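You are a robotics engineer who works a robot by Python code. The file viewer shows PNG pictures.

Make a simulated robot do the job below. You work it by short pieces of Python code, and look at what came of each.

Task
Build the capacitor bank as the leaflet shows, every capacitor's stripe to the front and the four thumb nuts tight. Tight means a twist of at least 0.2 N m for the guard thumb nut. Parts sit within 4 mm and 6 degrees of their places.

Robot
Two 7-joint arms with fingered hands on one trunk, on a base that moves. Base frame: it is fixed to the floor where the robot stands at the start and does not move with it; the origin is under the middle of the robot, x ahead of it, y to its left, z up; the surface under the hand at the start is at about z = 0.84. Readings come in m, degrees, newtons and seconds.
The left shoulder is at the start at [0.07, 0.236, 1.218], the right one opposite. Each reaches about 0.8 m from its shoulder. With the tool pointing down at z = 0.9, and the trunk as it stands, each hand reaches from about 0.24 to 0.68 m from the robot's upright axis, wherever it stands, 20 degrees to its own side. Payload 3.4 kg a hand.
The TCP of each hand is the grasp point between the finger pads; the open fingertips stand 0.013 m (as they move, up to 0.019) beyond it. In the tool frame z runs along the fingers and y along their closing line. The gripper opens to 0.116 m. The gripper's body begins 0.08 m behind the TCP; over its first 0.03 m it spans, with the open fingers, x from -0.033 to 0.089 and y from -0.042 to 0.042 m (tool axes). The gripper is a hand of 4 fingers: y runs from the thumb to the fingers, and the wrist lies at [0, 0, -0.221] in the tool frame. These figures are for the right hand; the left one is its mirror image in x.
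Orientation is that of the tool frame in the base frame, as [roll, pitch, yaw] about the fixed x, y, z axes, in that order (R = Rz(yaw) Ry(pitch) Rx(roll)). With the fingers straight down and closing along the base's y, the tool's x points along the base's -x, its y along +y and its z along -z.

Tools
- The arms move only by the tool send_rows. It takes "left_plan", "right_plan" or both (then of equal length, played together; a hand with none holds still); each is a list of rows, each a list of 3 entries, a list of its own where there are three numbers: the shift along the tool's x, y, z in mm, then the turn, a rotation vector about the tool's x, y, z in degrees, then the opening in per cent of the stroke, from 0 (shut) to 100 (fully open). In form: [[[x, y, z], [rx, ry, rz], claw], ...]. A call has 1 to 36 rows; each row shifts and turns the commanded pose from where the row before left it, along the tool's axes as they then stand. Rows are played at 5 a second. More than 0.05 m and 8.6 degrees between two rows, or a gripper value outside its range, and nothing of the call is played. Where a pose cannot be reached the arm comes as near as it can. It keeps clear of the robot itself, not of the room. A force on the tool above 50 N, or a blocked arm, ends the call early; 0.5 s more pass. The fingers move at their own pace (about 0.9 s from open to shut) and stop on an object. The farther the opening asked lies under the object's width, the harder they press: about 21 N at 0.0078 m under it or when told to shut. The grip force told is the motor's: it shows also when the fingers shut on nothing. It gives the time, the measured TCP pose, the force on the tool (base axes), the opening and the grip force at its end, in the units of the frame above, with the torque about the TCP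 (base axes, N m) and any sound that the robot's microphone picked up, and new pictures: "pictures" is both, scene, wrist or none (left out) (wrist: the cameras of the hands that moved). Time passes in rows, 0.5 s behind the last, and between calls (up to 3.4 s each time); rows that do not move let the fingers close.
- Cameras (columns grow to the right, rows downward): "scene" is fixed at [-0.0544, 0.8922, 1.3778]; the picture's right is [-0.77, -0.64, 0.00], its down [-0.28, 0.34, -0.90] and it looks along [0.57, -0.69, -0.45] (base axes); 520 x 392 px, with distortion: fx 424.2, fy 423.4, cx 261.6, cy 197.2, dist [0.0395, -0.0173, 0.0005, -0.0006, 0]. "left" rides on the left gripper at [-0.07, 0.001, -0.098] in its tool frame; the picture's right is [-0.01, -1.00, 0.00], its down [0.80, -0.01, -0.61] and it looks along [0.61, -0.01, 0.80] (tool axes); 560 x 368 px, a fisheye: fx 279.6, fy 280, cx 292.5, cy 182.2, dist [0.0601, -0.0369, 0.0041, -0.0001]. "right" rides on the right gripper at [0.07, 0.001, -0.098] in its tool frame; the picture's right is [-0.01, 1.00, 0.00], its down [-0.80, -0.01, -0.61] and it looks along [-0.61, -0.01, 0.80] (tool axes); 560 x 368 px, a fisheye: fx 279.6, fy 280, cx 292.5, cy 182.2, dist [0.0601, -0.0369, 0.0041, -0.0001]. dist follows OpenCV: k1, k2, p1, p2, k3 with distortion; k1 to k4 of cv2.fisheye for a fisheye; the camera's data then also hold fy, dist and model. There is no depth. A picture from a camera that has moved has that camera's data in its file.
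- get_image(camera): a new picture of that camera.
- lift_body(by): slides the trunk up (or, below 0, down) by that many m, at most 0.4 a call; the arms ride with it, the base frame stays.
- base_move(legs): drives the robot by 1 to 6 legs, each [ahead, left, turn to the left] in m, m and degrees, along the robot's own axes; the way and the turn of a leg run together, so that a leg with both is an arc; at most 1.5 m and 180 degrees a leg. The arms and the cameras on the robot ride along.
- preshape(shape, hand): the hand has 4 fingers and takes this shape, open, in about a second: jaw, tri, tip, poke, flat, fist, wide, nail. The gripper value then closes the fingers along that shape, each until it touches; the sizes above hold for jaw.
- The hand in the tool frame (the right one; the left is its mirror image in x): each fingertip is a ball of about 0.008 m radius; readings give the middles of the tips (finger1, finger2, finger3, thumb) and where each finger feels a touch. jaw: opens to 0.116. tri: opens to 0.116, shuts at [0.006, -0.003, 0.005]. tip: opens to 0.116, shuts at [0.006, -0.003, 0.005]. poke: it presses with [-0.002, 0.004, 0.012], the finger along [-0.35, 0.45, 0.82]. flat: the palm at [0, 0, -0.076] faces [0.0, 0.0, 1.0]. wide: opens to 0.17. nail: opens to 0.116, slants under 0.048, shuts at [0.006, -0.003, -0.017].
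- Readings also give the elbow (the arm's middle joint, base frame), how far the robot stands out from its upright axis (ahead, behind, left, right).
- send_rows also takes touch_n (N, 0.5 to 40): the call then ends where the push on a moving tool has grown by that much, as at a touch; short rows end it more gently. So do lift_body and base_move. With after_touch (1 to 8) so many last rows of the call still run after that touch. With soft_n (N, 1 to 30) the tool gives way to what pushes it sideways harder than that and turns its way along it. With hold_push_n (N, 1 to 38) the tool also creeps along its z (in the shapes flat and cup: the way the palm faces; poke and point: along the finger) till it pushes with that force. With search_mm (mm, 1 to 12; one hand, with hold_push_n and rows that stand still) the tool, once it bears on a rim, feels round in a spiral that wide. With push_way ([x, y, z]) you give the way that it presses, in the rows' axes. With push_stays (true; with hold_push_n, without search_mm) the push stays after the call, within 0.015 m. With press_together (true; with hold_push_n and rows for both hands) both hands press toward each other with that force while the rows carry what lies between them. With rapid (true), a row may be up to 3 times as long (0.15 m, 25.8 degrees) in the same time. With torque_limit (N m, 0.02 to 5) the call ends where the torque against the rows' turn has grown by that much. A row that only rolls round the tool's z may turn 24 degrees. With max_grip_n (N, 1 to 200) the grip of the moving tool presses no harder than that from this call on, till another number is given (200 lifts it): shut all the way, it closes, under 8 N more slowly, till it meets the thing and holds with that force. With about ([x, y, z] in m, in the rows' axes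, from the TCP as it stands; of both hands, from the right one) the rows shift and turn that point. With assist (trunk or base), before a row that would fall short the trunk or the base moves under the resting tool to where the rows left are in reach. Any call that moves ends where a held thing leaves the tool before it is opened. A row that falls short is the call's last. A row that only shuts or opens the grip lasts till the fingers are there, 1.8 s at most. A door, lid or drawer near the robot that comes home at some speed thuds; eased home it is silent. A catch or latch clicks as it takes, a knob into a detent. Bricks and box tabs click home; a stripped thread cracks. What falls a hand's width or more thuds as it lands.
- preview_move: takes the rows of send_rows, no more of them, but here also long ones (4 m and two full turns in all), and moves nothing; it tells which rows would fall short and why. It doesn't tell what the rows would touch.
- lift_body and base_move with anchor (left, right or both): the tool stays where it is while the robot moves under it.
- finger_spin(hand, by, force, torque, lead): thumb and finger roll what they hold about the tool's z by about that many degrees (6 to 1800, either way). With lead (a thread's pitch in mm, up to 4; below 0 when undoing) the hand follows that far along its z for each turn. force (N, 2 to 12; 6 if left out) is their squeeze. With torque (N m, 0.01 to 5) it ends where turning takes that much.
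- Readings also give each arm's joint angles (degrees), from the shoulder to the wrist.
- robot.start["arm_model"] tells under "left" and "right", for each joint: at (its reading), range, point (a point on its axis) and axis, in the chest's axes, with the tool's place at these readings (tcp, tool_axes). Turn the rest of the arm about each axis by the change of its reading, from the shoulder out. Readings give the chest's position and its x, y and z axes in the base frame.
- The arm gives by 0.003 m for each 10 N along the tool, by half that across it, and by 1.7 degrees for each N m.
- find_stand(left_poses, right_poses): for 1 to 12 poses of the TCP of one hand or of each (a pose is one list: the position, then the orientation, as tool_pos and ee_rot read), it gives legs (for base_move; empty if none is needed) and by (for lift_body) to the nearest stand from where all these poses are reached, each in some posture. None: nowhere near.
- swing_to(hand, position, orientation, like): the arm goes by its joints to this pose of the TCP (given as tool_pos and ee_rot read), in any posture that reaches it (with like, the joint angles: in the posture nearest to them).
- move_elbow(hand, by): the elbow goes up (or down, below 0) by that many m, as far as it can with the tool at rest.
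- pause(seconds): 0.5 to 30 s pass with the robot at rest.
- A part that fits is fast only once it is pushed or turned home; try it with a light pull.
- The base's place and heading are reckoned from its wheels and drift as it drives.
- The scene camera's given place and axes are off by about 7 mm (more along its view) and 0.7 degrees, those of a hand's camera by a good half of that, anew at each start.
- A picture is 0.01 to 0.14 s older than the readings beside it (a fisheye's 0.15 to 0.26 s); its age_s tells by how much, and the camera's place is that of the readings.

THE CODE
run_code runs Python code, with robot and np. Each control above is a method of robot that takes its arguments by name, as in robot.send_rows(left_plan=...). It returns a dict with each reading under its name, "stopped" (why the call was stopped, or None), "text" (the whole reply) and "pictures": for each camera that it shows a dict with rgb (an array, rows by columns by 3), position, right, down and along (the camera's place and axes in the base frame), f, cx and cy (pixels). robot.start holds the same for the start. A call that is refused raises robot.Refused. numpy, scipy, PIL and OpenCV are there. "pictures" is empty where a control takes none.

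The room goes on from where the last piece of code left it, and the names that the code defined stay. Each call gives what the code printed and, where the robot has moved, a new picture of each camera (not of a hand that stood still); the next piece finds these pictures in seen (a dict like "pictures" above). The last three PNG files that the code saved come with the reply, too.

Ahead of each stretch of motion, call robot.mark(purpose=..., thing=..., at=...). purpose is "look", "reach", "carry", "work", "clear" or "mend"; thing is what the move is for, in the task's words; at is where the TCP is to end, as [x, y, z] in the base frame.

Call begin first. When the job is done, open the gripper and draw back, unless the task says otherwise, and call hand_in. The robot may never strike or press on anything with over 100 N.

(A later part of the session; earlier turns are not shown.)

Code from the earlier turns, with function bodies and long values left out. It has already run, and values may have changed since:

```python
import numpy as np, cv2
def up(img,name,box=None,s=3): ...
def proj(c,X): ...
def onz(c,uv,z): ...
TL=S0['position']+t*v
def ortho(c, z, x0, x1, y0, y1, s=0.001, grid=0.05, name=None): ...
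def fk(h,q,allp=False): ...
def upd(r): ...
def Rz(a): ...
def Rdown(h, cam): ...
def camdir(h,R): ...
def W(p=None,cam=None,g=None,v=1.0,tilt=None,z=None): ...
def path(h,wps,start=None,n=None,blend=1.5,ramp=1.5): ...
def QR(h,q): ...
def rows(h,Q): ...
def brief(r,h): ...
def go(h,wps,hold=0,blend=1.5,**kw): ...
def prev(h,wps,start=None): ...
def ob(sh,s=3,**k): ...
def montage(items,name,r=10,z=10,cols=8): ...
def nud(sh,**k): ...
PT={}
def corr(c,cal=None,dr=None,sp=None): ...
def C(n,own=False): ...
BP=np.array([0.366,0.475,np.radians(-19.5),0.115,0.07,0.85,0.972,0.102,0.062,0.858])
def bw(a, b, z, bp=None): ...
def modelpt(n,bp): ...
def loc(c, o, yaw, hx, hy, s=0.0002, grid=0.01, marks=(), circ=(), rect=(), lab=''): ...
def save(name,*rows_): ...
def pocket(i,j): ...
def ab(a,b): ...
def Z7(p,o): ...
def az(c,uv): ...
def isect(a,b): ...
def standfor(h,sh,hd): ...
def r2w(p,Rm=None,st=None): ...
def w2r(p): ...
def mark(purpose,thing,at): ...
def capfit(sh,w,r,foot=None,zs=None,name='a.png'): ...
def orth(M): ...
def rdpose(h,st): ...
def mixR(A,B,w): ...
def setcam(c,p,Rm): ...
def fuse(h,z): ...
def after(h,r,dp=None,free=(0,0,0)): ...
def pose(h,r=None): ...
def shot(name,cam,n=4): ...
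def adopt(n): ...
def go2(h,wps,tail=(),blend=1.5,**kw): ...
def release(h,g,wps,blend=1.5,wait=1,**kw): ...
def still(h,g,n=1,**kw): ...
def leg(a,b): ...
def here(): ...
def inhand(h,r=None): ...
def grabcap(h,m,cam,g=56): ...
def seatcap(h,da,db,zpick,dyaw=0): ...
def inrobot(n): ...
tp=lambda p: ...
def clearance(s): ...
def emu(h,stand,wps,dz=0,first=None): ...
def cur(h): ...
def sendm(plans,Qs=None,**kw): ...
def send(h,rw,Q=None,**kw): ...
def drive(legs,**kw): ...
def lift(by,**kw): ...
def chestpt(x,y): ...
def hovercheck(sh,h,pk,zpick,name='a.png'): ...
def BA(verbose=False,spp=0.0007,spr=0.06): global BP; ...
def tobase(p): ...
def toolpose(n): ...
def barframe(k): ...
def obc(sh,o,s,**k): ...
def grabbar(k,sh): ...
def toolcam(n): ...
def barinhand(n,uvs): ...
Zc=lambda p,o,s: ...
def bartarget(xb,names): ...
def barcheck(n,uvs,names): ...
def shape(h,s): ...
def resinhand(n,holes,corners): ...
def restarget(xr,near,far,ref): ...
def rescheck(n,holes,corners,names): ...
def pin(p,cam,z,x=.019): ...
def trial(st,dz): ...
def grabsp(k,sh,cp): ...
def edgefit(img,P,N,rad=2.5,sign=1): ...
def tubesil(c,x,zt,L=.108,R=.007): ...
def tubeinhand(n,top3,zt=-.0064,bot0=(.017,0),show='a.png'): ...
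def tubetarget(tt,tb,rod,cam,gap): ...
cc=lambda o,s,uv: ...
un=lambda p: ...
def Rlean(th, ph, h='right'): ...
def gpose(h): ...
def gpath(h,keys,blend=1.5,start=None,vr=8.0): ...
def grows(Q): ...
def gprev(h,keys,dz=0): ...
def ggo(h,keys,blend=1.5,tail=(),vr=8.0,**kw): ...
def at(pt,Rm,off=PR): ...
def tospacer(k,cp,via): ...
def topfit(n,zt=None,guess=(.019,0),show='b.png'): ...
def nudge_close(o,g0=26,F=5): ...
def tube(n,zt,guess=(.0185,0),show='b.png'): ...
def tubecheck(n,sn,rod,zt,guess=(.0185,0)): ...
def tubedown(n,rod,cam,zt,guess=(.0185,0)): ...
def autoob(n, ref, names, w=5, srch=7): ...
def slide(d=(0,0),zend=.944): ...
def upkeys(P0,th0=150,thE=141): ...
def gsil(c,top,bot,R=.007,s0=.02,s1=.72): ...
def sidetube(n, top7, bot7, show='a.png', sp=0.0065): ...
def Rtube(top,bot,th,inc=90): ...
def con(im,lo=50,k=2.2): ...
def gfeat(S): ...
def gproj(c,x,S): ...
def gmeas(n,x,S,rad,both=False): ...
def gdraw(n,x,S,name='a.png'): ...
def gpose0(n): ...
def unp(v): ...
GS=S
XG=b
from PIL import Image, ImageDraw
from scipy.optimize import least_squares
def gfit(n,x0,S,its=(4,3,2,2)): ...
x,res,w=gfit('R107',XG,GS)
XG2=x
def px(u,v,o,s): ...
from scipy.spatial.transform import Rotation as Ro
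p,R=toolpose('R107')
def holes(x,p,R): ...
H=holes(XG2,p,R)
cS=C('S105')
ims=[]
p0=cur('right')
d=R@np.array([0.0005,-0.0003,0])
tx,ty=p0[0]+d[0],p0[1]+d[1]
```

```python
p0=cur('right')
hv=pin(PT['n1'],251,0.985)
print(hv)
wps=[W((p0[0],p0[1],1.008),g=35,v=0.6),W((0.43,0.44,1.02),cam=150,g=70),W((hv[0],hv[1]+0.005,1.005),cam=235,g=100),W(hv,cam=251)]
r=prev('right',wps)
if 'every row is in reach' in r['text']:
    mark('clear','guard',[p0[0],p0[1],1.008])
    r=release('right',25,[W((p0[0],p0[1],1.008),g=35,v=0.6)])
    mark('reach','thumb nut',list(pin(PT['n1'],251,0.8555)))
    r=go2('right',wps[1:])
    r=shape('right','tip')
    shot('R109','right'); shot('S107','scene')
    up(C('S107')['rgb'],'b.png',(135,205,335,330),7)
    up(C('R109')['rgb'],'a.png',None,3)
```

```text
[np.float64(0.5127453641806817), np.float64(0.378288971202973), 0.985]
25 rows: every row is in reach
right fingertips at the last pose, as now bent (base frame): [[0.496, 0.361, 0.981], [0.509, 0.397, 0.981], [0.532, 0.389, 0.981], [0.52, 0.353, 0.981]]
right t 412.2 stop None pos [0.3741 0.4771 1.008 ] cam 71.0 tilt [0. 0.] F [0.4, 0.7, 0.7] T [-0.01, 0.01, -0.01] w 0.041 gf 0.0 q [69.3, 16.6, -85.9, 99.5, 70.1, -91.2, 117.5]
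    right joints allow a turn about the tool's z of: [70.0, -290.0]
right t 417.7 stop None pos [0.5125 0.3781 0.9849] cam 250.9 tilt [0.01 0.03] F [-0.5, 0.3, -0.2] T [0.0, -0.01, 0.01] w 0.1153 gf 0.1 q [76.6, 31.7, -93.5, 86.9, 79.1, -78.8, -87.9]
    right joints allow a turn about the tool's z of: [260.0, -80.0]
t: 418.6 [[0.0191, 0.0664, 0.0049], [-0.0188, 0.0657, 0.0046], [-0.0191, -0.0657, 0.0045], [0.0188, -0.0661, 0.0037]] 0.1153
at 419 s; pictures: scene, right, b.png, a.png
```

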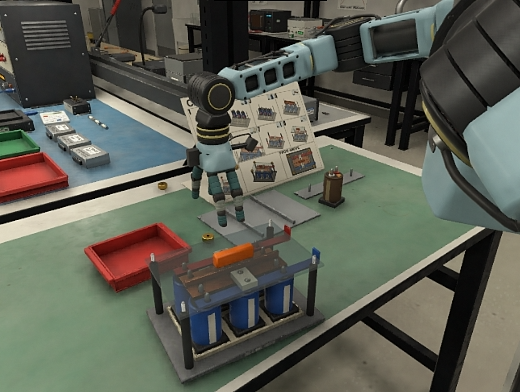

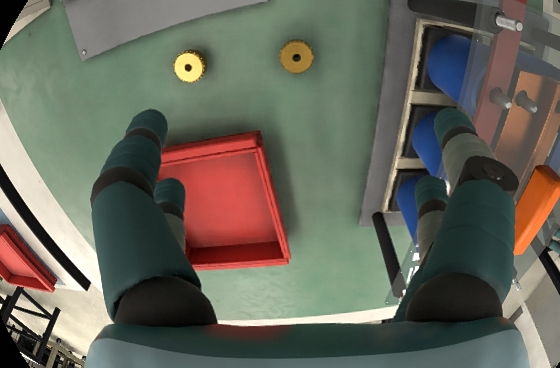

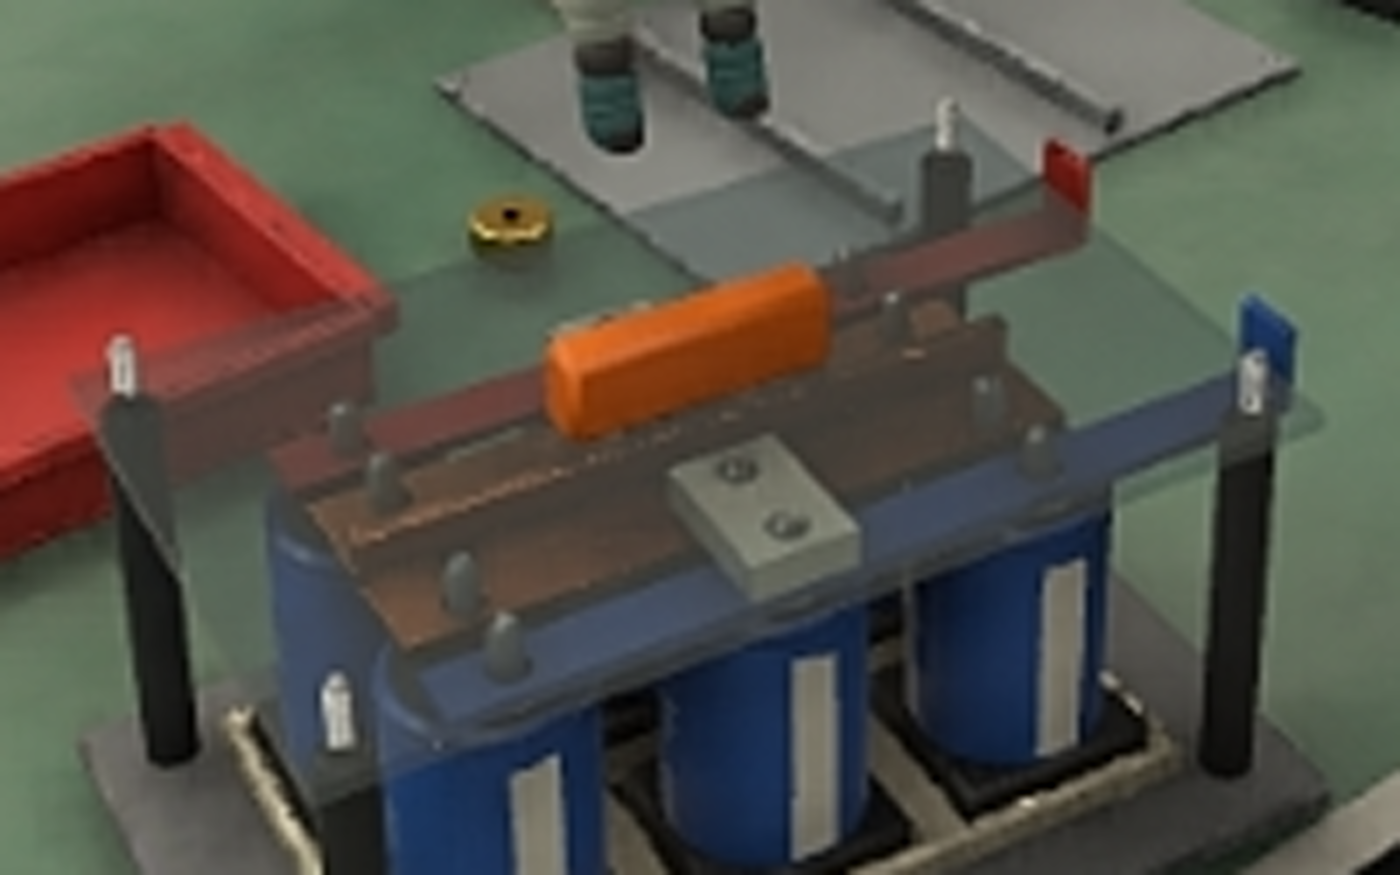

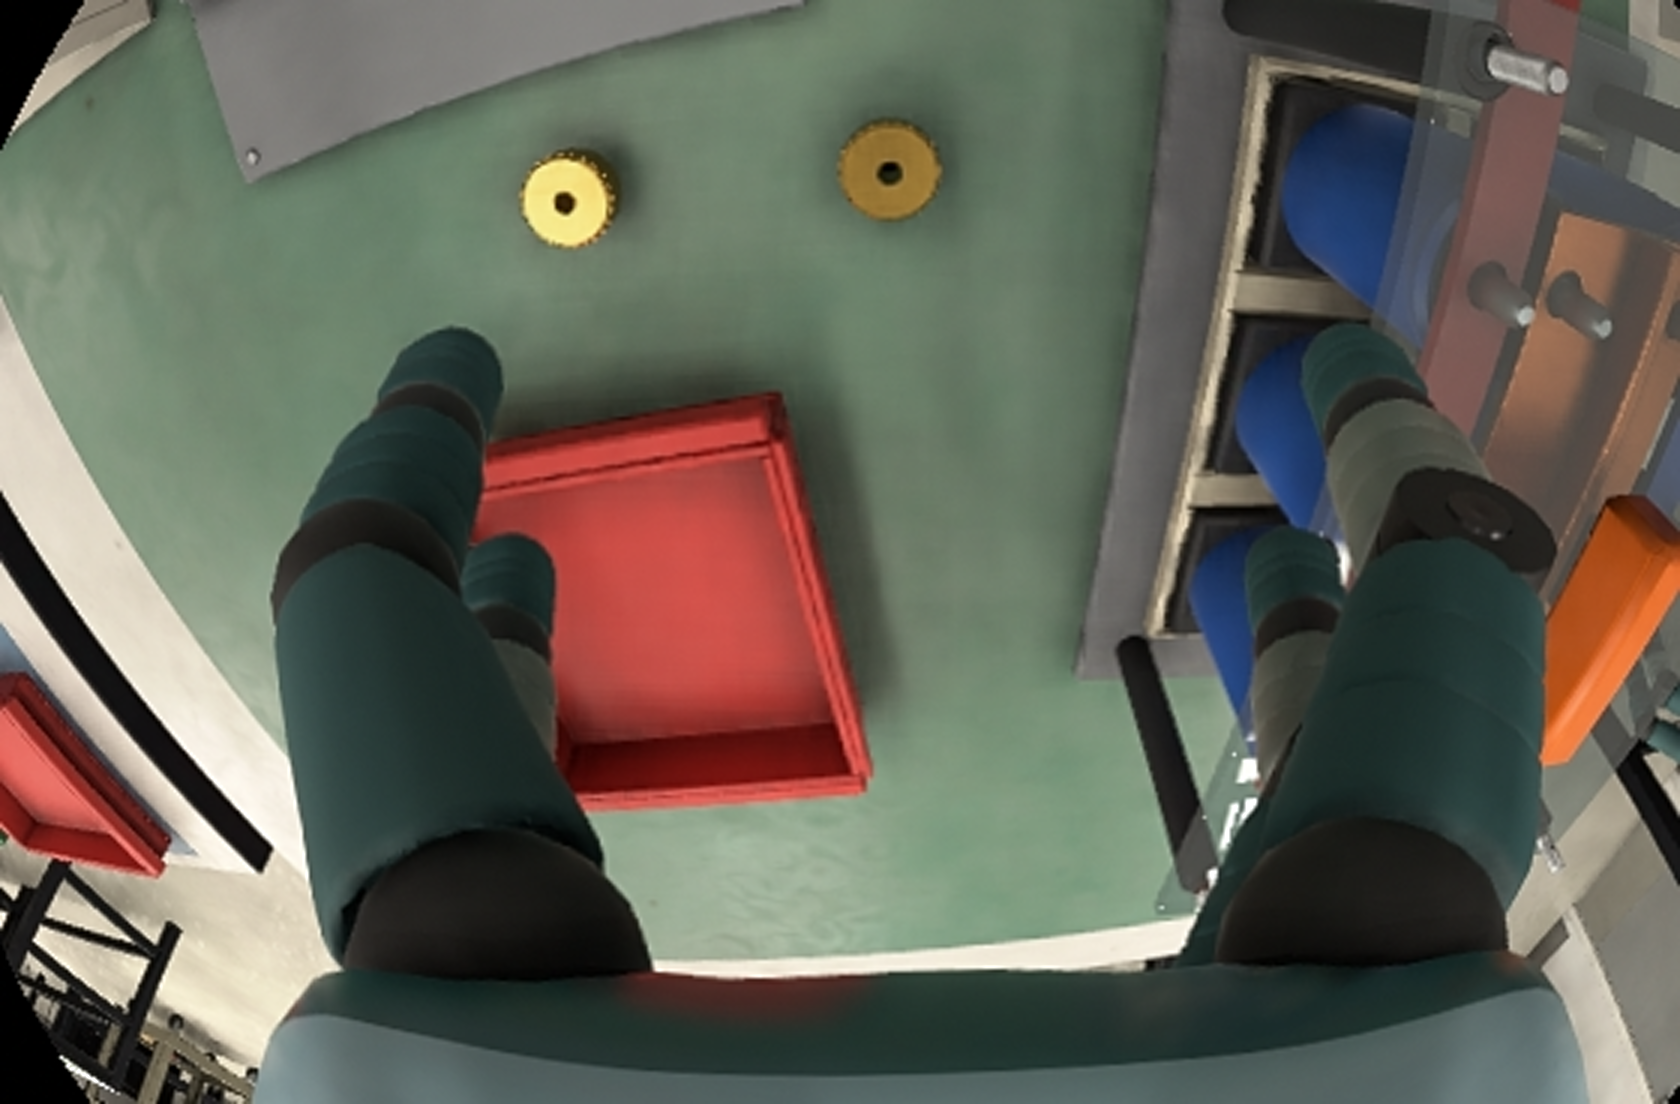

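```python
c=C('R109')
for k in ['n1','n2','P3r','P3w']:
    print(k,np.round((proj(c,PT[k])+0.5)*3))
print(np.round((proj(c,modelpt('rtBR',BP))+0.5)*3))
ob('R109',s=3,n1=(889,173),n2=(564,203),P3r=(1524,315),P3w=(1604,329),rtBR=(1558,79))
BA(); adopt('R109')
print(PT['n1'],PT['n2'],cur('right'))
up(c['rgb'],'a.png',(160,25,330,95),9)
up(c['rgb'],'b.png',(455,0,560,70),14)
c=C('R109',1)
for z in (0.956,0.958,0.960,0.962):
    P=modelpt('rtBR',BP).copy(); P[2]=z
    print(z,np.round((proj(c,P)+0.5-[455,0])*14))
```

```text
n1 [890. 172.]
n2 [564. 202.]
P3r [1528.  316.]
P3w [1606.  328.]
[1557.   79.]
rms px 0.34 big []
right [-3.4  2.8  1.5] [-0.16 -0.11 -0.01] BP [0.3719 0.4753] -18.97 [0.115  0.0699 0.8514 0.9759 0.103  0.0668 0.8583] stand [-0.75  1.25  0.12]
{'R105': [-0.35, 0.02, -0.48, 0.02, 0.02, -0.01], 'R107': [0.42, 0.94, 0.26, -0.01, -0.01, -0.01], 'R109': [-0.09, -0.14, 0.08, -0.01, 0.02, -0.01]}
[0.50657528 0.36034881 0.8559665 ] [0.59304542 0.33390131 0.85611187] [5.12167967e-01 3.77592546e-01 9.84440766e-01 2.50947343e+02
 9.87925895e-03 2.84318721e-02 1.00000000e+02]
0.956 [537. 267.]
0.958 [570. 276.]
0.96 [603. 286.]
0.962 [637. 295.]
at 419 s; pictures: a.png, b.png
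```

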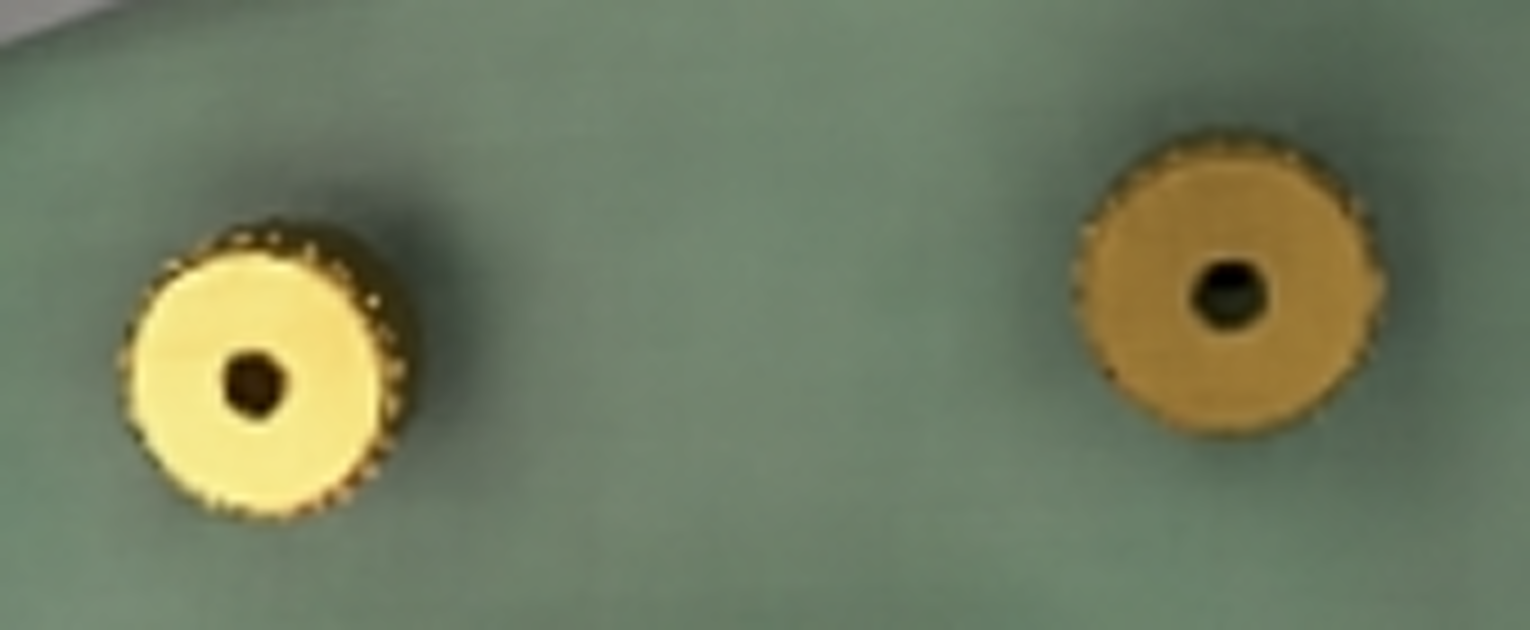

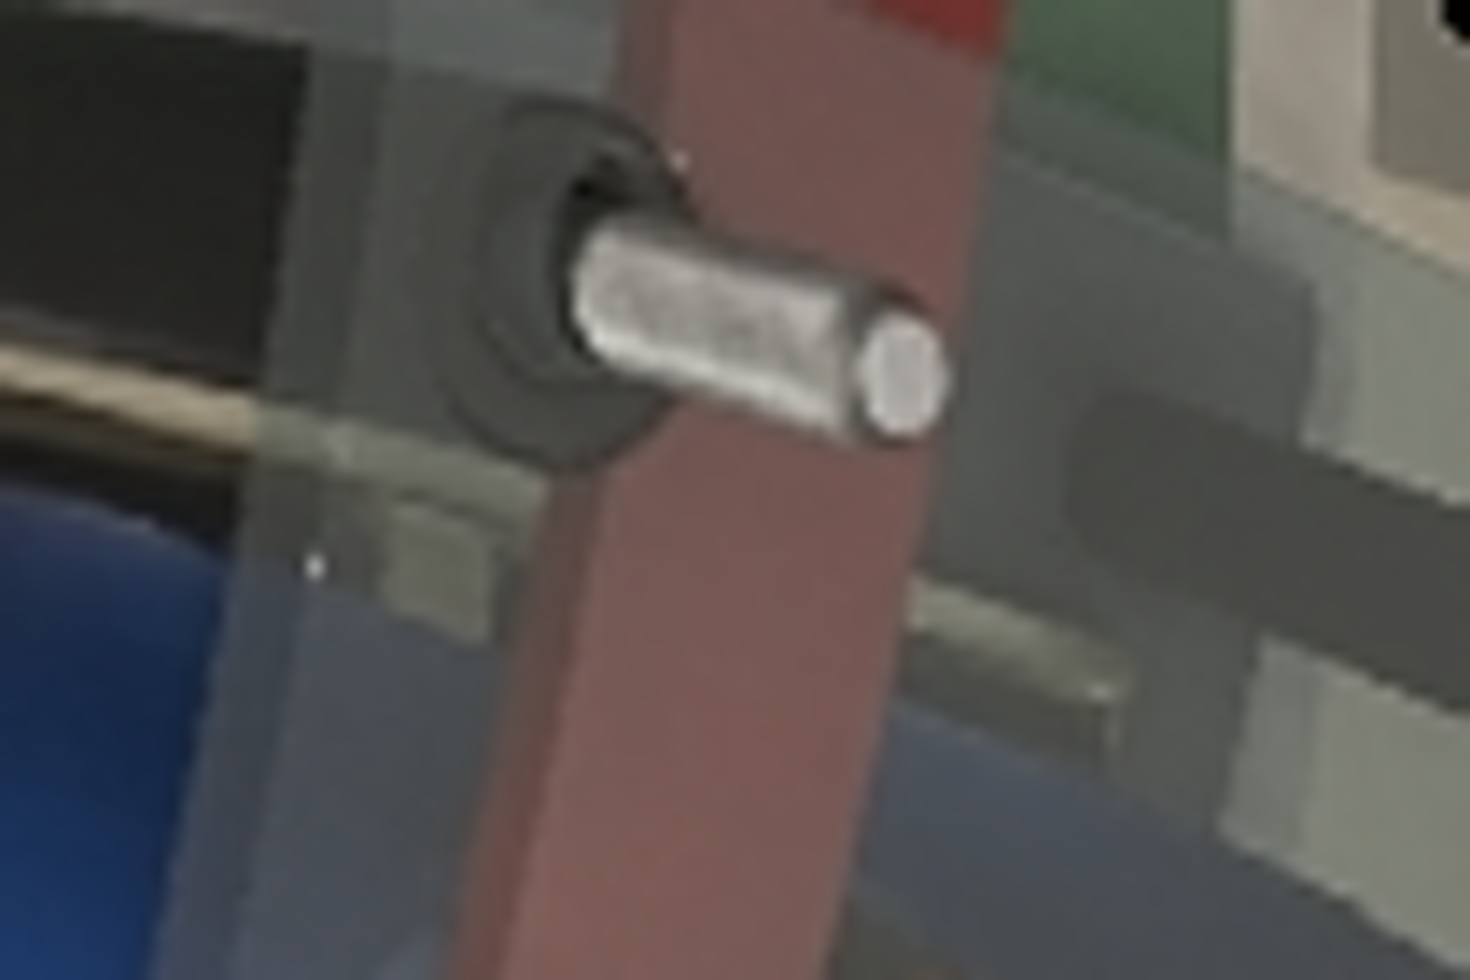

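```python
g=pin(PT['n1'],251,0.8555)
r=go2('right',[W((g[0],g[1],0.90),g=36,v=0.6),W(g,g=34,v=0.3)],tail=[34,34])
shot('R110','right')
up(C('R110')['rgb'],'a.png',(200,50,400,190),7)
tc=toolcam('R110')
print(np.round((proj(tc,np.array([0.019,0,-0.0005]))+0.5-[200,50])*7))
```

```text
right t 420.6 stop None pos [0.5126 0.378  0.8557] cam 250.9 tilt [-0.01  0.07] F [-0.2, -0.7, -0.3] T [0.01, -0.02, 0.01] w 0.0368 gf 0.0 q [65.6, 23.4, -98.9, 69.3, 74.4, -65.3, -93.4]
    right_mean force: [0.04, -0.11, -0.64] | right joints allow a turn about the tool's z of: [270.0, -80.0]
[714. 538.]
at 421 s; pictures: scene, right, a.png
```

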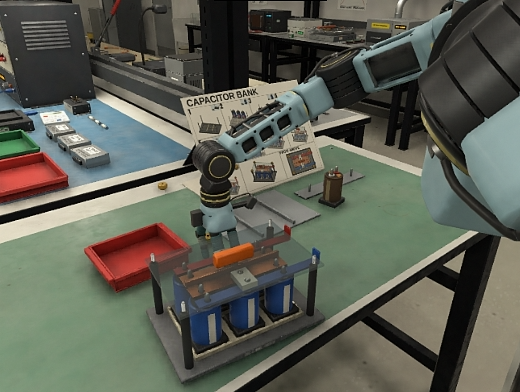

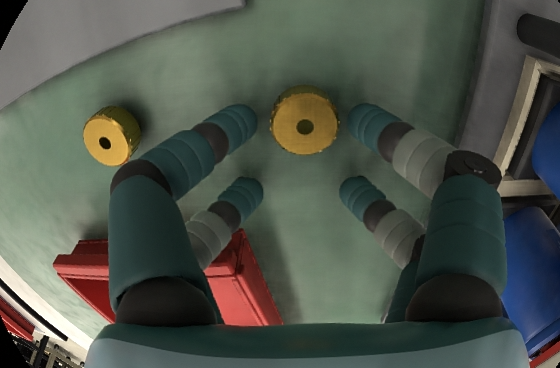

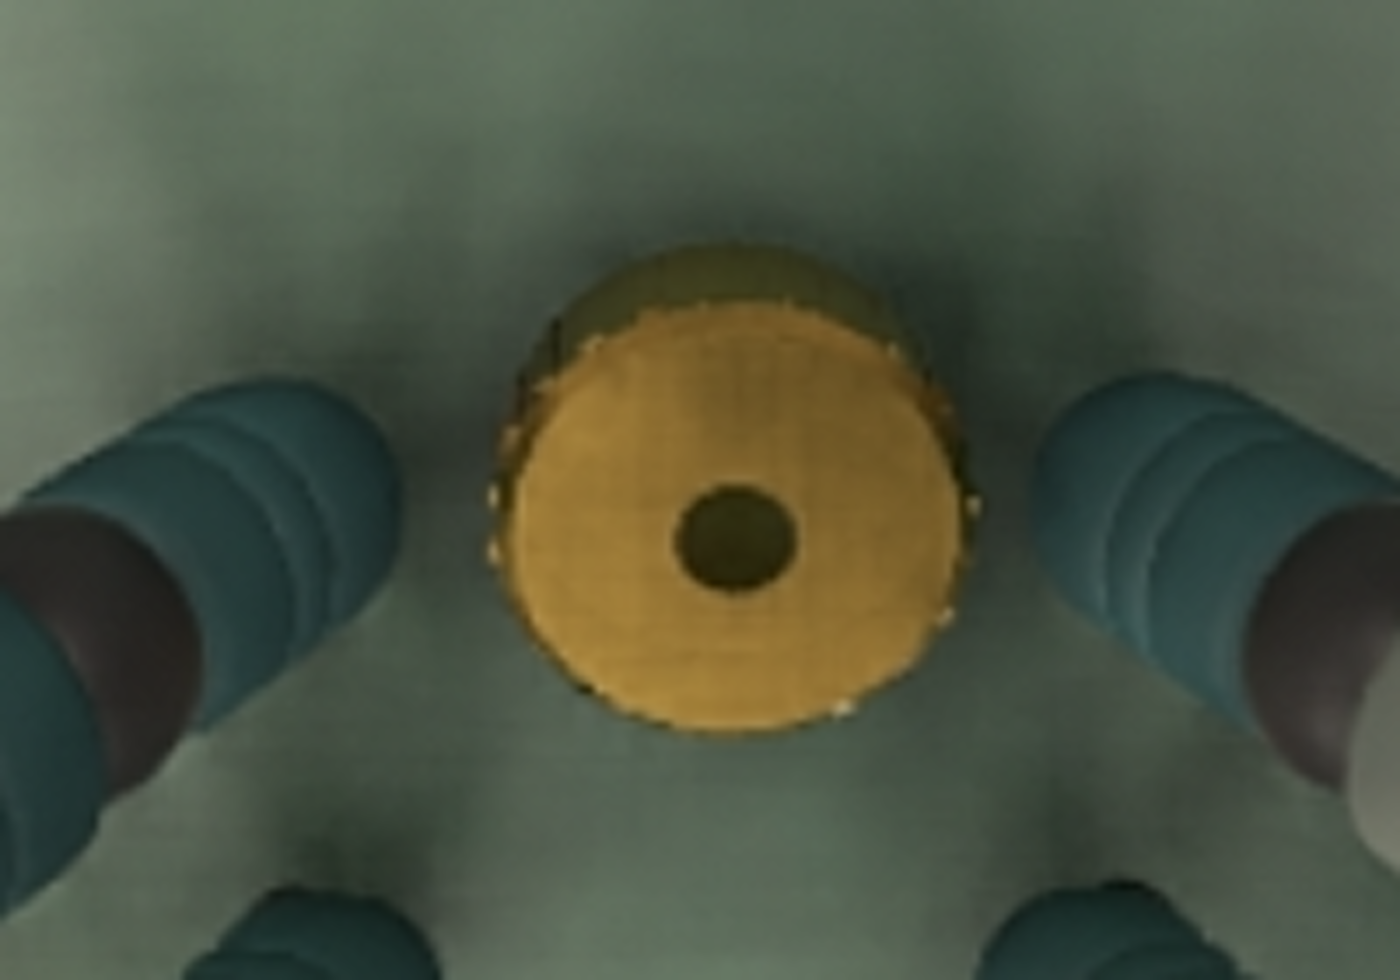

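```python
import cv2
def nutfit(n,x0=(0.019,0.0,-0.0005),show='b.png',fixz=None,R1=0.0129,R0=0.0034):
    # fit the top face (outer rim radius R1) and the hole (R0) in the tool frame
    tc=toolcam(n); img=C(n)['rgb'].astype(float); g=img[...,0]-0.3*img[...,2]
    from scipy.ndimage import map_coordinates, gaussian_filter
    g=gaussian_filter(g,0.6)
    th=np.linspace(0,2*np.pi,40,endpoint=False)
    def circ(x,r): return np.array([proj(tc,np.array([x[0]+r*np.cos(t),x[1]+r*np.sin(t),x[2]])) for t in th])
    x=np.array(list(x0)+[R1,R0])
    # coarse: darkest disc near the guess
    u0=proj(tc,x[:3]); best=None
    gg=gaussian_filter(g,3)-gaussian_filter(g,10)
    sub=gg[int(u0[1])-14:int(u0[1])+15,int(u0[0])-14:int(u0[0])+15]; iy,ix=np.unravel_index(sub.argmin(),sub.shape)
    q=onz(tc,(int(u0[0])-14+ix,int(u0[1])-14+iy),x[2]); x[:2]=q[:2]
    for rad in (3,2,1.5):
        T=[]
        for r,sg in ((x[3],-1),(x[4],1)):
            P=circ(x,r); N=circ(x,r+0.0005)-P; N/=np.linalg.norm(N,axis=1)[:,None]
            s=np.linspace(-rad-.5,rad+.5,41); tg=[]
            for p,nn in zip(P,N):
                v=map_coordinates(g,[(p[1]+s*nn[1]),(p[0]+s*nn[0])],order=1); d=sg*np.gradient(v); tg.append(p+s[d.argmax()]*nn)
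            T.append((np.array(tg),N))
        def f(y):
            a=((circ(y,y[3])-T[0][0])*T[0][1]).sum(1)*0.6; b=((circ(y,y[4])-T[1][0])*T[1][1]).sum(1)
            pr=[(y[2]-fixz)/1e-6] if fixz is not None else [(y[3]-R1)/1e-6]
            return np.r_[a,b,pr]
        x=least_squares(f,x,loss='soft_l1',f_scale=0.4,x_scale=1e-3).x
    if show:
        u=proj(tc,x[:3]); o=(int(u[0])-70,int(u[1])-55)
        im=Image.fromarray(C(n)['rgb'][o[1]:o[1]+110,o[0]:o[0]+140]).resize((140*7,110*7),Image.BICUBIC); dr=ImageDraw.Draw(im)
        for r in (x[3],x[4]):
            for p in circ(x,r):
                q=(p+0.5-o)*7; dr.ellipse([q[0]-1.5,q[1]-1.5,q[0]+1.5,q[1]+1.5],fill='magenta')
        im.save(show)
    print('nut in tool mm',np.round(x*1e3,2),'rms',np.round(np.sqrt((f(x)[:-1]**2).mean()),2))
    return x
x=nutfit('R110',fixz=-0.0003)
NR1=x[3]
def pinch(x,F=8,g0=34):
    p0=cur('right'); R=Rdown('right',p0[3]); d=R@np.array([x[0]-0.019,x[1],0])
    if np.linalg.norm(d)>0.0004:
        return go2('right',[W((p0[0]+d[0],p0[1]+d[1],p0[2]),g=g0-3,v=0.2)],tail=[0,0],max_grip_n=F)
    return still('right',0,2,max_grip_n=F)
if abs(x[0]-0.019)<0.002 and abs(x[1])<0.002:
    r=pinch(x)
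    print(r['right_fingertips'])
    shot('R111','right'); x1=nutfit('R111',R1=NR1,show='c.png')
```

```text
nut in tool mm [18.82  1.21 -0.3  12.72  3.34] rms 0.57
right t 422.7 stop None pos [0.5119 0.3786 0.8555] cam 250.9 tilt [-0.01  0.07] F [0.6, 0.2, 0.2] T [0.0, 0.04, -0.01] w 0.0167 gf 5.6 q [65.6, 23.3, -98.9, 69.4, 74.3, -65.3, -93.2]
    right_mean force: [0.41, -0.15, -0.07] | right joints allow a turn about the tool's z of: [270.0, -80.0]
[[0.0196, 0.0207, 0.0041], [-0.0188, 0.0067, 0.0044], [-0.0193, -0.0065, 0.0046], [0.0186, -0.0208, 0.0035]]
nut in tool mm [19.58  0.47 -0.32 12.72  3.29] rms 0.47
at 423 s; pictures: scene, right, b.png, c.png
```

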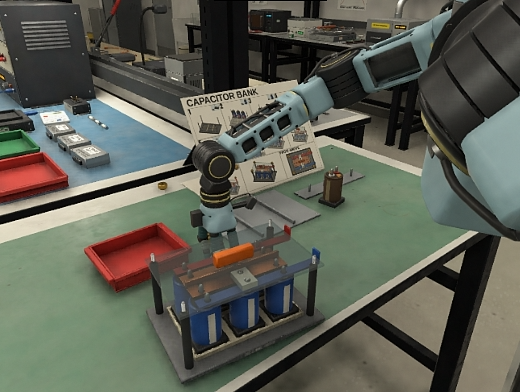

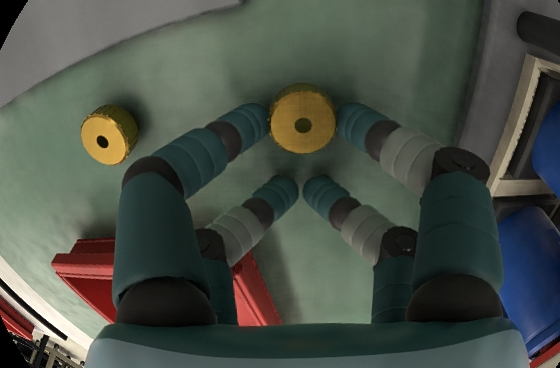

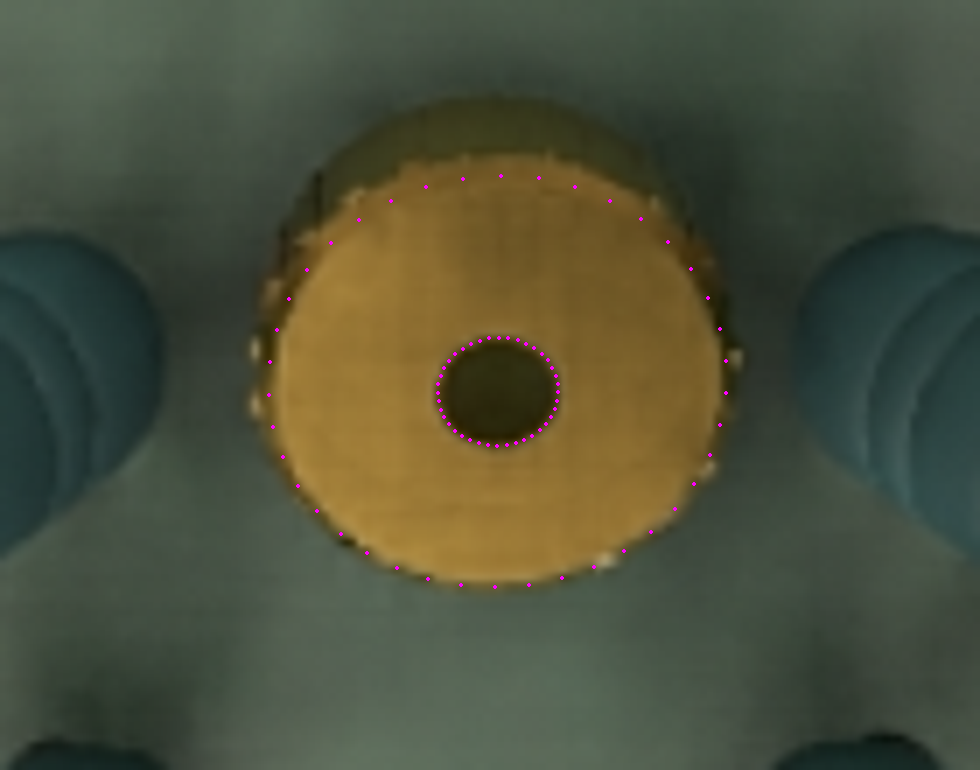

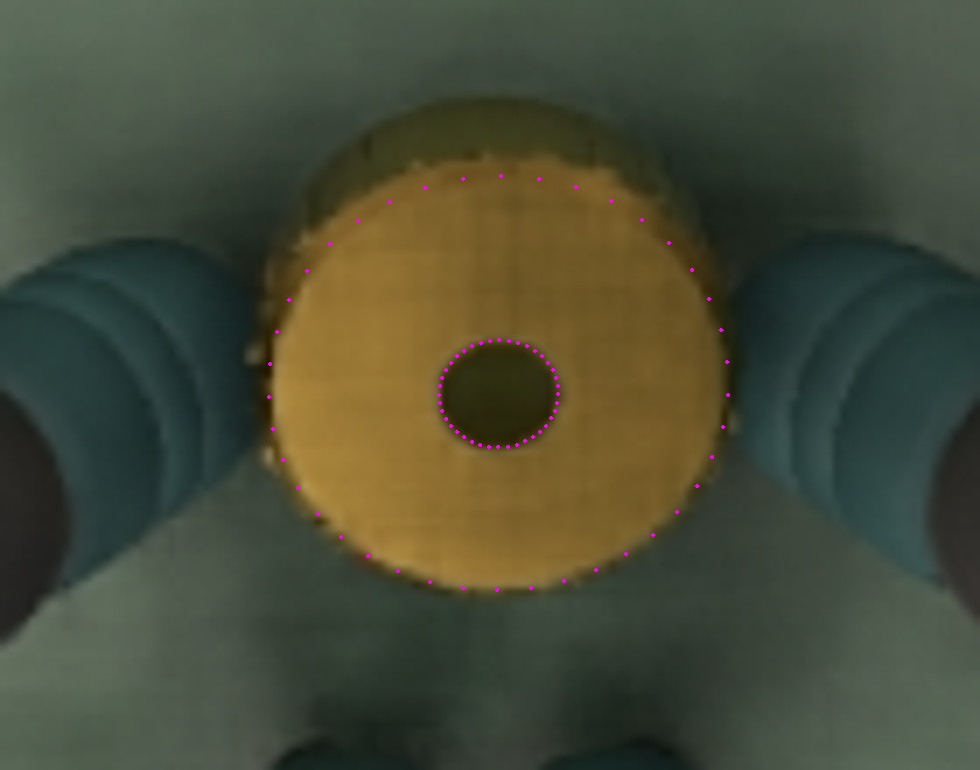

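```python
rt=modelpt('rtBL',BP); print(rt)
def over(rt,x,cam,z):
    R=Rdown('right',cam); d=R@np.array([x[0],x[1],0]); return [rt[0]-d[0],rt[1]-d[1],z]
hv=over(rt,x1,335,0.996)
p0=cur('right')
wps=[W((p0[0],p0[1],0.885),v=0.35),W((0.525,0.42,0.975),cam=280,v=0.8),W((0.495,0.53,1.012),cam=320,v=0.8),W((hv[0],hv[1],1.006),cam=335,v=0.5),W(hv,v=0.25)]
r=prev('right',wps)
if 'every row is in reach' in r['text']:
    mark('carry','thumb nut',over(rt,x1,335,0.990))
    r=go2('right',wps,tail=[0,0,0])
    shot('R112','right'); shot('S108','scene')
    x2=nutfit('R112',R1=NR1,show='c.png')
    up(C('R112')['rgb'],'a.png',None,3)
    up(C('S108')['rgb'],'b.png',(120,205,200,275),12)
```

```text
[0.4753656  0.56135215 0.9759264 ]
16 rows: every row is in reach
right fingertips at the last pose, as now bent (base frame): [[0.467, 0.542, 0.993], [0.438, 0.571, 0.992], [0.444, 0.583, 0.992], [0.485, 0.58, 0.993]]
right t 426.7 stop None pos [0.4579 0.5704 0.9968] cam 335.0 tilt [ 0.04 -0.05] F [0.5, -0.5, 0.2] T [0.0, 0.01, -0.02] w 0.0156 gf 7.5 q [78.5, -7.0, -94.4, 54.0, 82.1, -80.6, -166.4]
    right_mean force: [-0.34, 0.05, -0.54] | right_touch: [[0.0187, 0.0132, 0.0033], -, -, [0.0183, -0.0133, 0.0039]] | right joints allow a turn about the tool's z of: [340.0, 0.0]
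nut in tool mm [19.92 -0.18 -0.77 12.72  3.32] rms 0.59
at 427 s; pictures: scene, right, c.png, a.png, b.png
```

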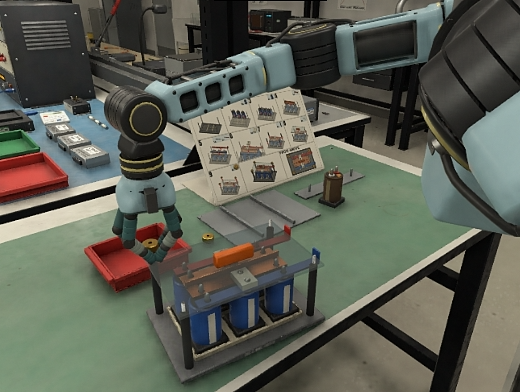

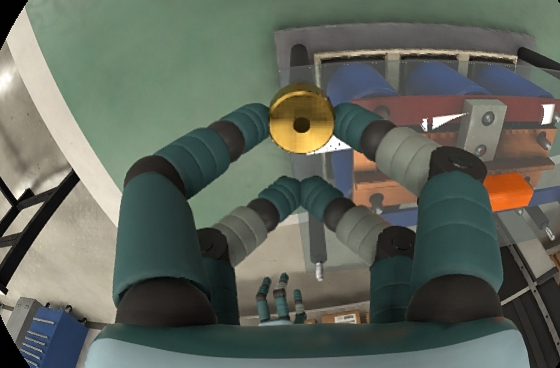

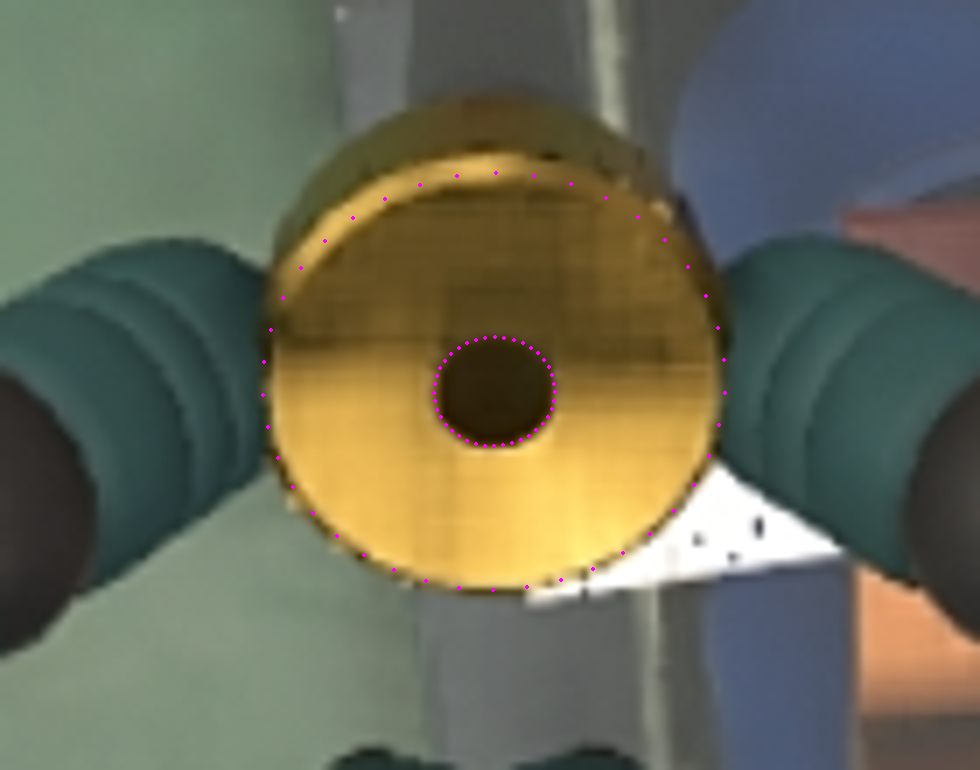

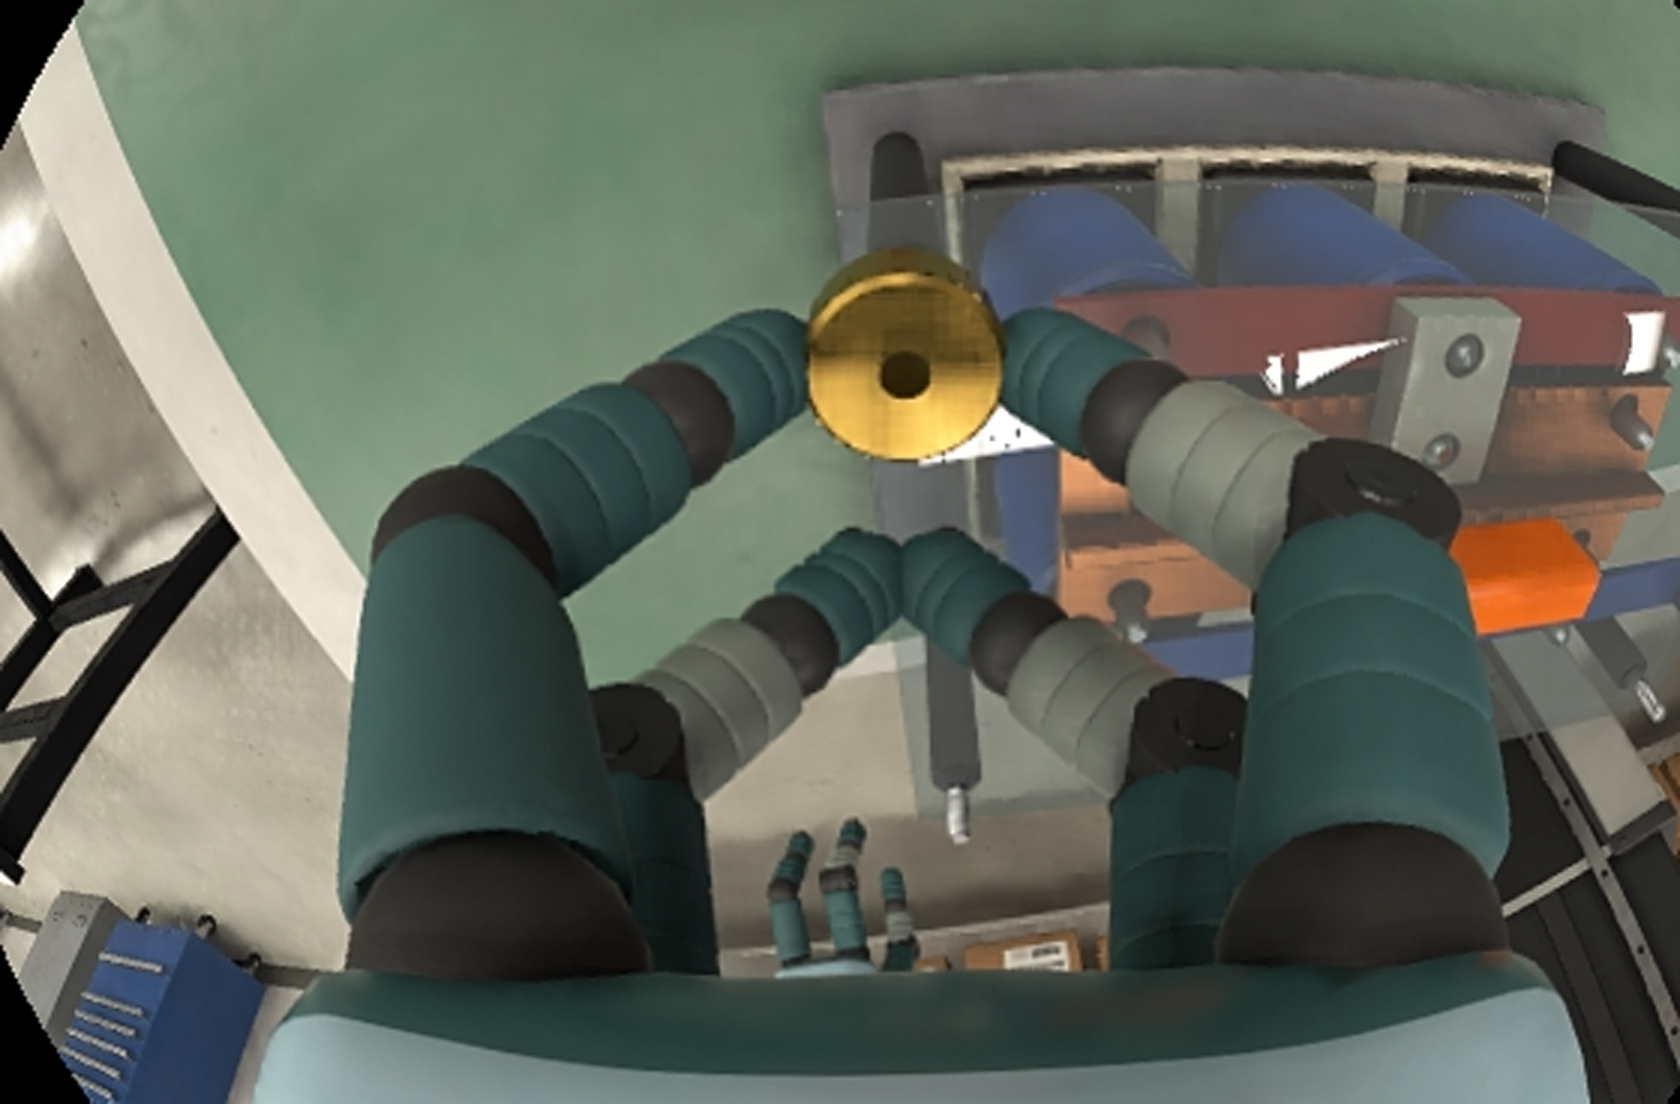

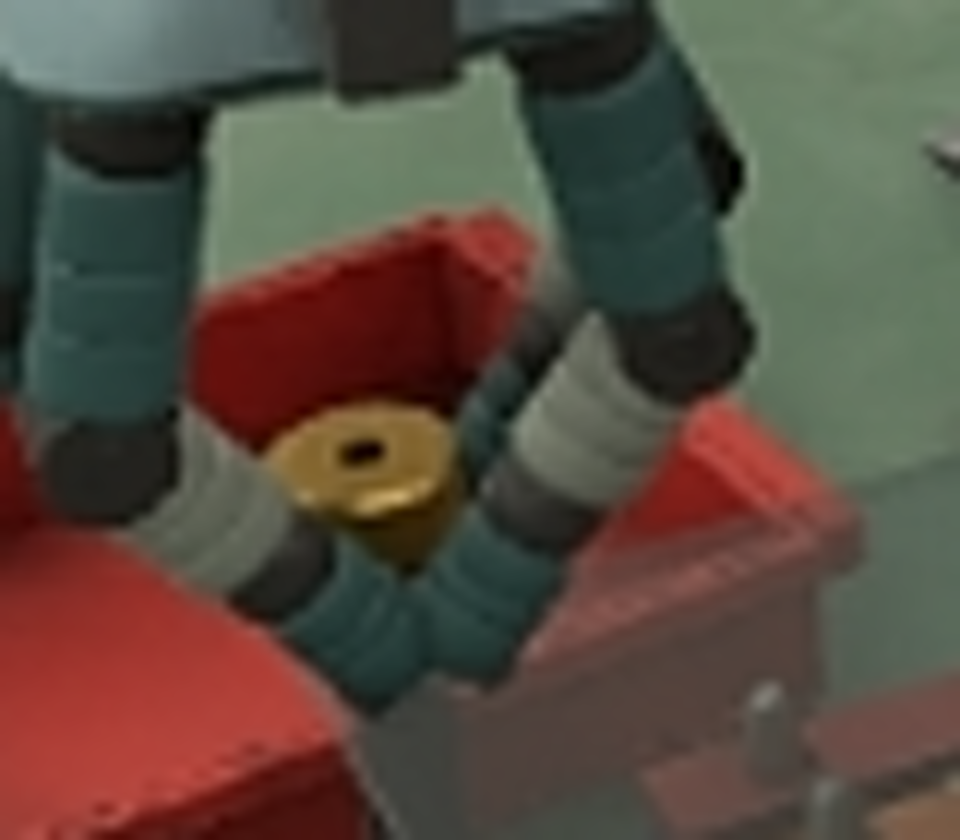

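```python
def LP(k): return modelpt(k,BP) if k.startswith('rt') else PT[k]
def tiles(n,names,h=10,s=16,own=False,file='a.png',cols=5):
    c=C(n,own); img=np.pad(c['rgb'],((40,40),(40,40),(0,0))); ims=[]; O={}
    for k in names:
        q=proj(c,LP(k)); u,v=int(round(q[0])),int(round(q[1]))
        if not(-20<u<img.shape[1]-60 and -20<v<img.shape[0]-60): continue
        a=img[v+40-h:v+40+h,u+40-h:u+40+h].astype(float); lo,hi=np.percentile(a,0.5),np.percentile(a,99.8); a=np.clip((a-lo)/(hi-lo+1e-6),0,1)*255
        im=Image.fromarray(a.astype(np.uint8)).resize((2*h*s,2*h*s),Image.BICUBIC); dr=ImageDraw.Draw(im)
        p=(q+0.5-[u-h,v-h])*s; dr.ellipse([p[0]-2,p[1]-2,p[0]+2,p[1]+2],fill='magenta'); dr.text((4,4),k,fill='yellow')
        O[k]=((u-h,v-h),len(ims)); ims.append(np.array(im))
    while len(ims)%cols: ims.append(np.zeros_like(ims[0]))
    Image.fromarray(np.vstack([np.hstack(ims[i:i+cols]) for i in range(0,len(ims),cols)])).save(file)
    global TL; TL=(n,O,h,s,cols)
def tob(**k):
    n,O,h,s,cols=TL; d={}
    for nm,(u,v) in k.items():
        o,i=O[nm]; u-=(i%cols)*2*h*s; v-=(i//cols)*2*h*s
        d[nm]=((o[0]+u/s)*3,(o[1]+v/s)*3)
    ob(n,s=3,**d)
tiles('R112',['rtFL','rtFR','P6r','P2r','P2w','P3w','P3r','P4w'])
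```

```text
at 427 s; pictures: a.png
```

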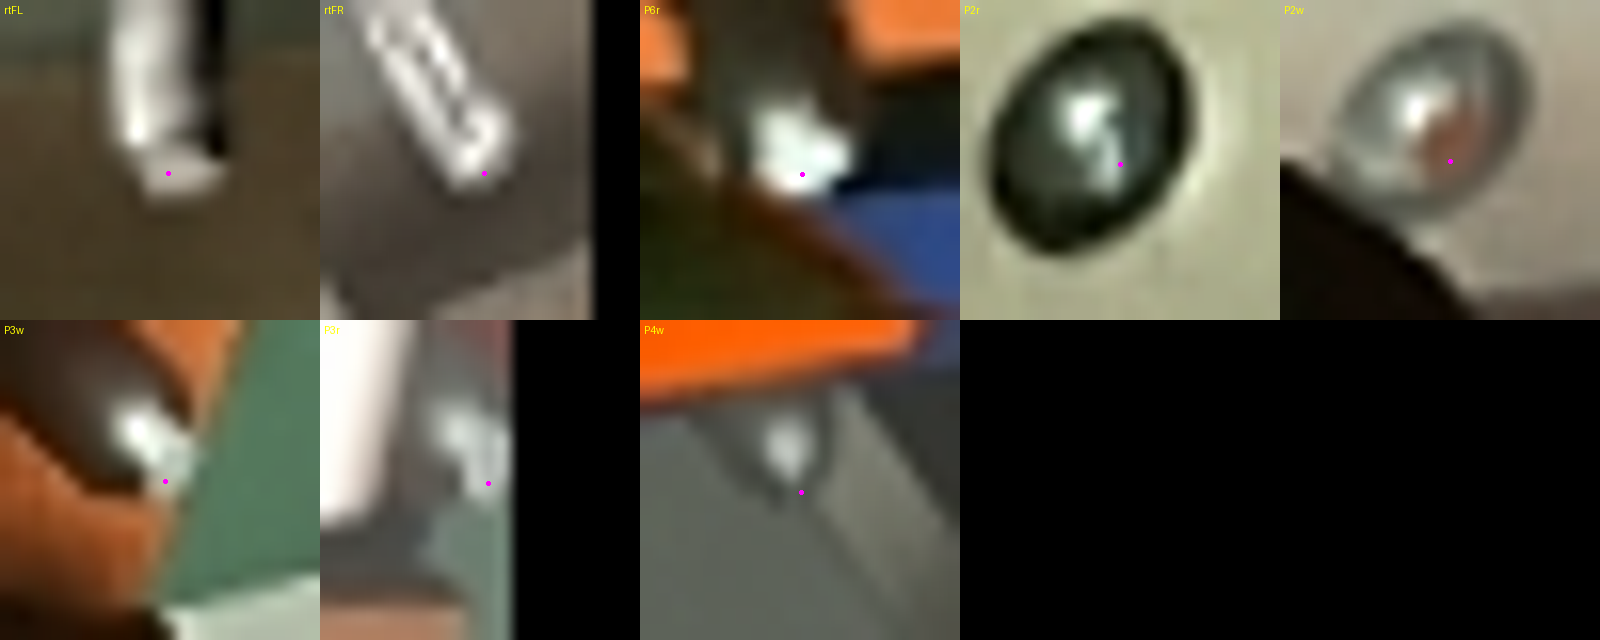

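```python
tob(rtFL=(182,176),rtFR=(485,163),P6r=(805,166),P2r=(1120,153),P2w=(1453,143),P3w=(172,467),P3r=(492,468),P4w=(806,477))
BA(); adopt('R112')
def nutoff(n,x,k):
    p,R=toolpose(n); q=p+R@np.array([x[0],x[1],x[2]+0.015]); rt=modelpt('rt'+k,BP)
    print('nut bottom',np.round(q,4),'rod-nut world mm',np.round((rt-q)*1e3,2),'tool',np.round(R.T@(rt-q)*1e3,2)); return rt-q
d=nutoff('R112',x2,'BL')
c=C('R112',1)
im=Image.fromarray(c['rgb'][20:100,260:340]).resize((960,960),Image.BICUBIC); dr=ImageDraw.Draw(im)
rt=modelpt('rtBL',BP)
for z in (0.8514,0.88,0.90,0.92):
    for t in np.linspace(0,6.28,24):
        q=(proj(c,np.array([rt[0]+0.007*np.cos(t),rt[1]+0.007*np.sin(t),z]))+0.5-[260,20])*12; dr.ellipse([q[0]-2,q[1]-2,q[0]+2,q[1]+2],fill='magenta')
im.save('b.png')
```

```text
rms px 0.34 big []
right [-3.4  2.8  1.5] [-0.15 -0.11 -0.01] BP [0.3719 0.4753] -18.97 [0.115  0.0699 0.8514 0.9759 0.103  0.0668 0.8584] stand [-0.76  1.3   0.11]
{'R107': [0.43, 0.93, 0.25, -0.01, -0.01, -0.01], 'R109': [-0.09, -0.18, 0.06, -0.01, 0.02, -0.0], 'R112': [-0.2, 0.33, 0.01, -0.02, 0.0, -0.04]}
nut bottom [0.4757 0.5624 0.983 ] rod-nut world mm [-0.38 -1.09 -7.02] tool [0.11 1.17 7.01]
at 427 s; pictures: b.png
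```

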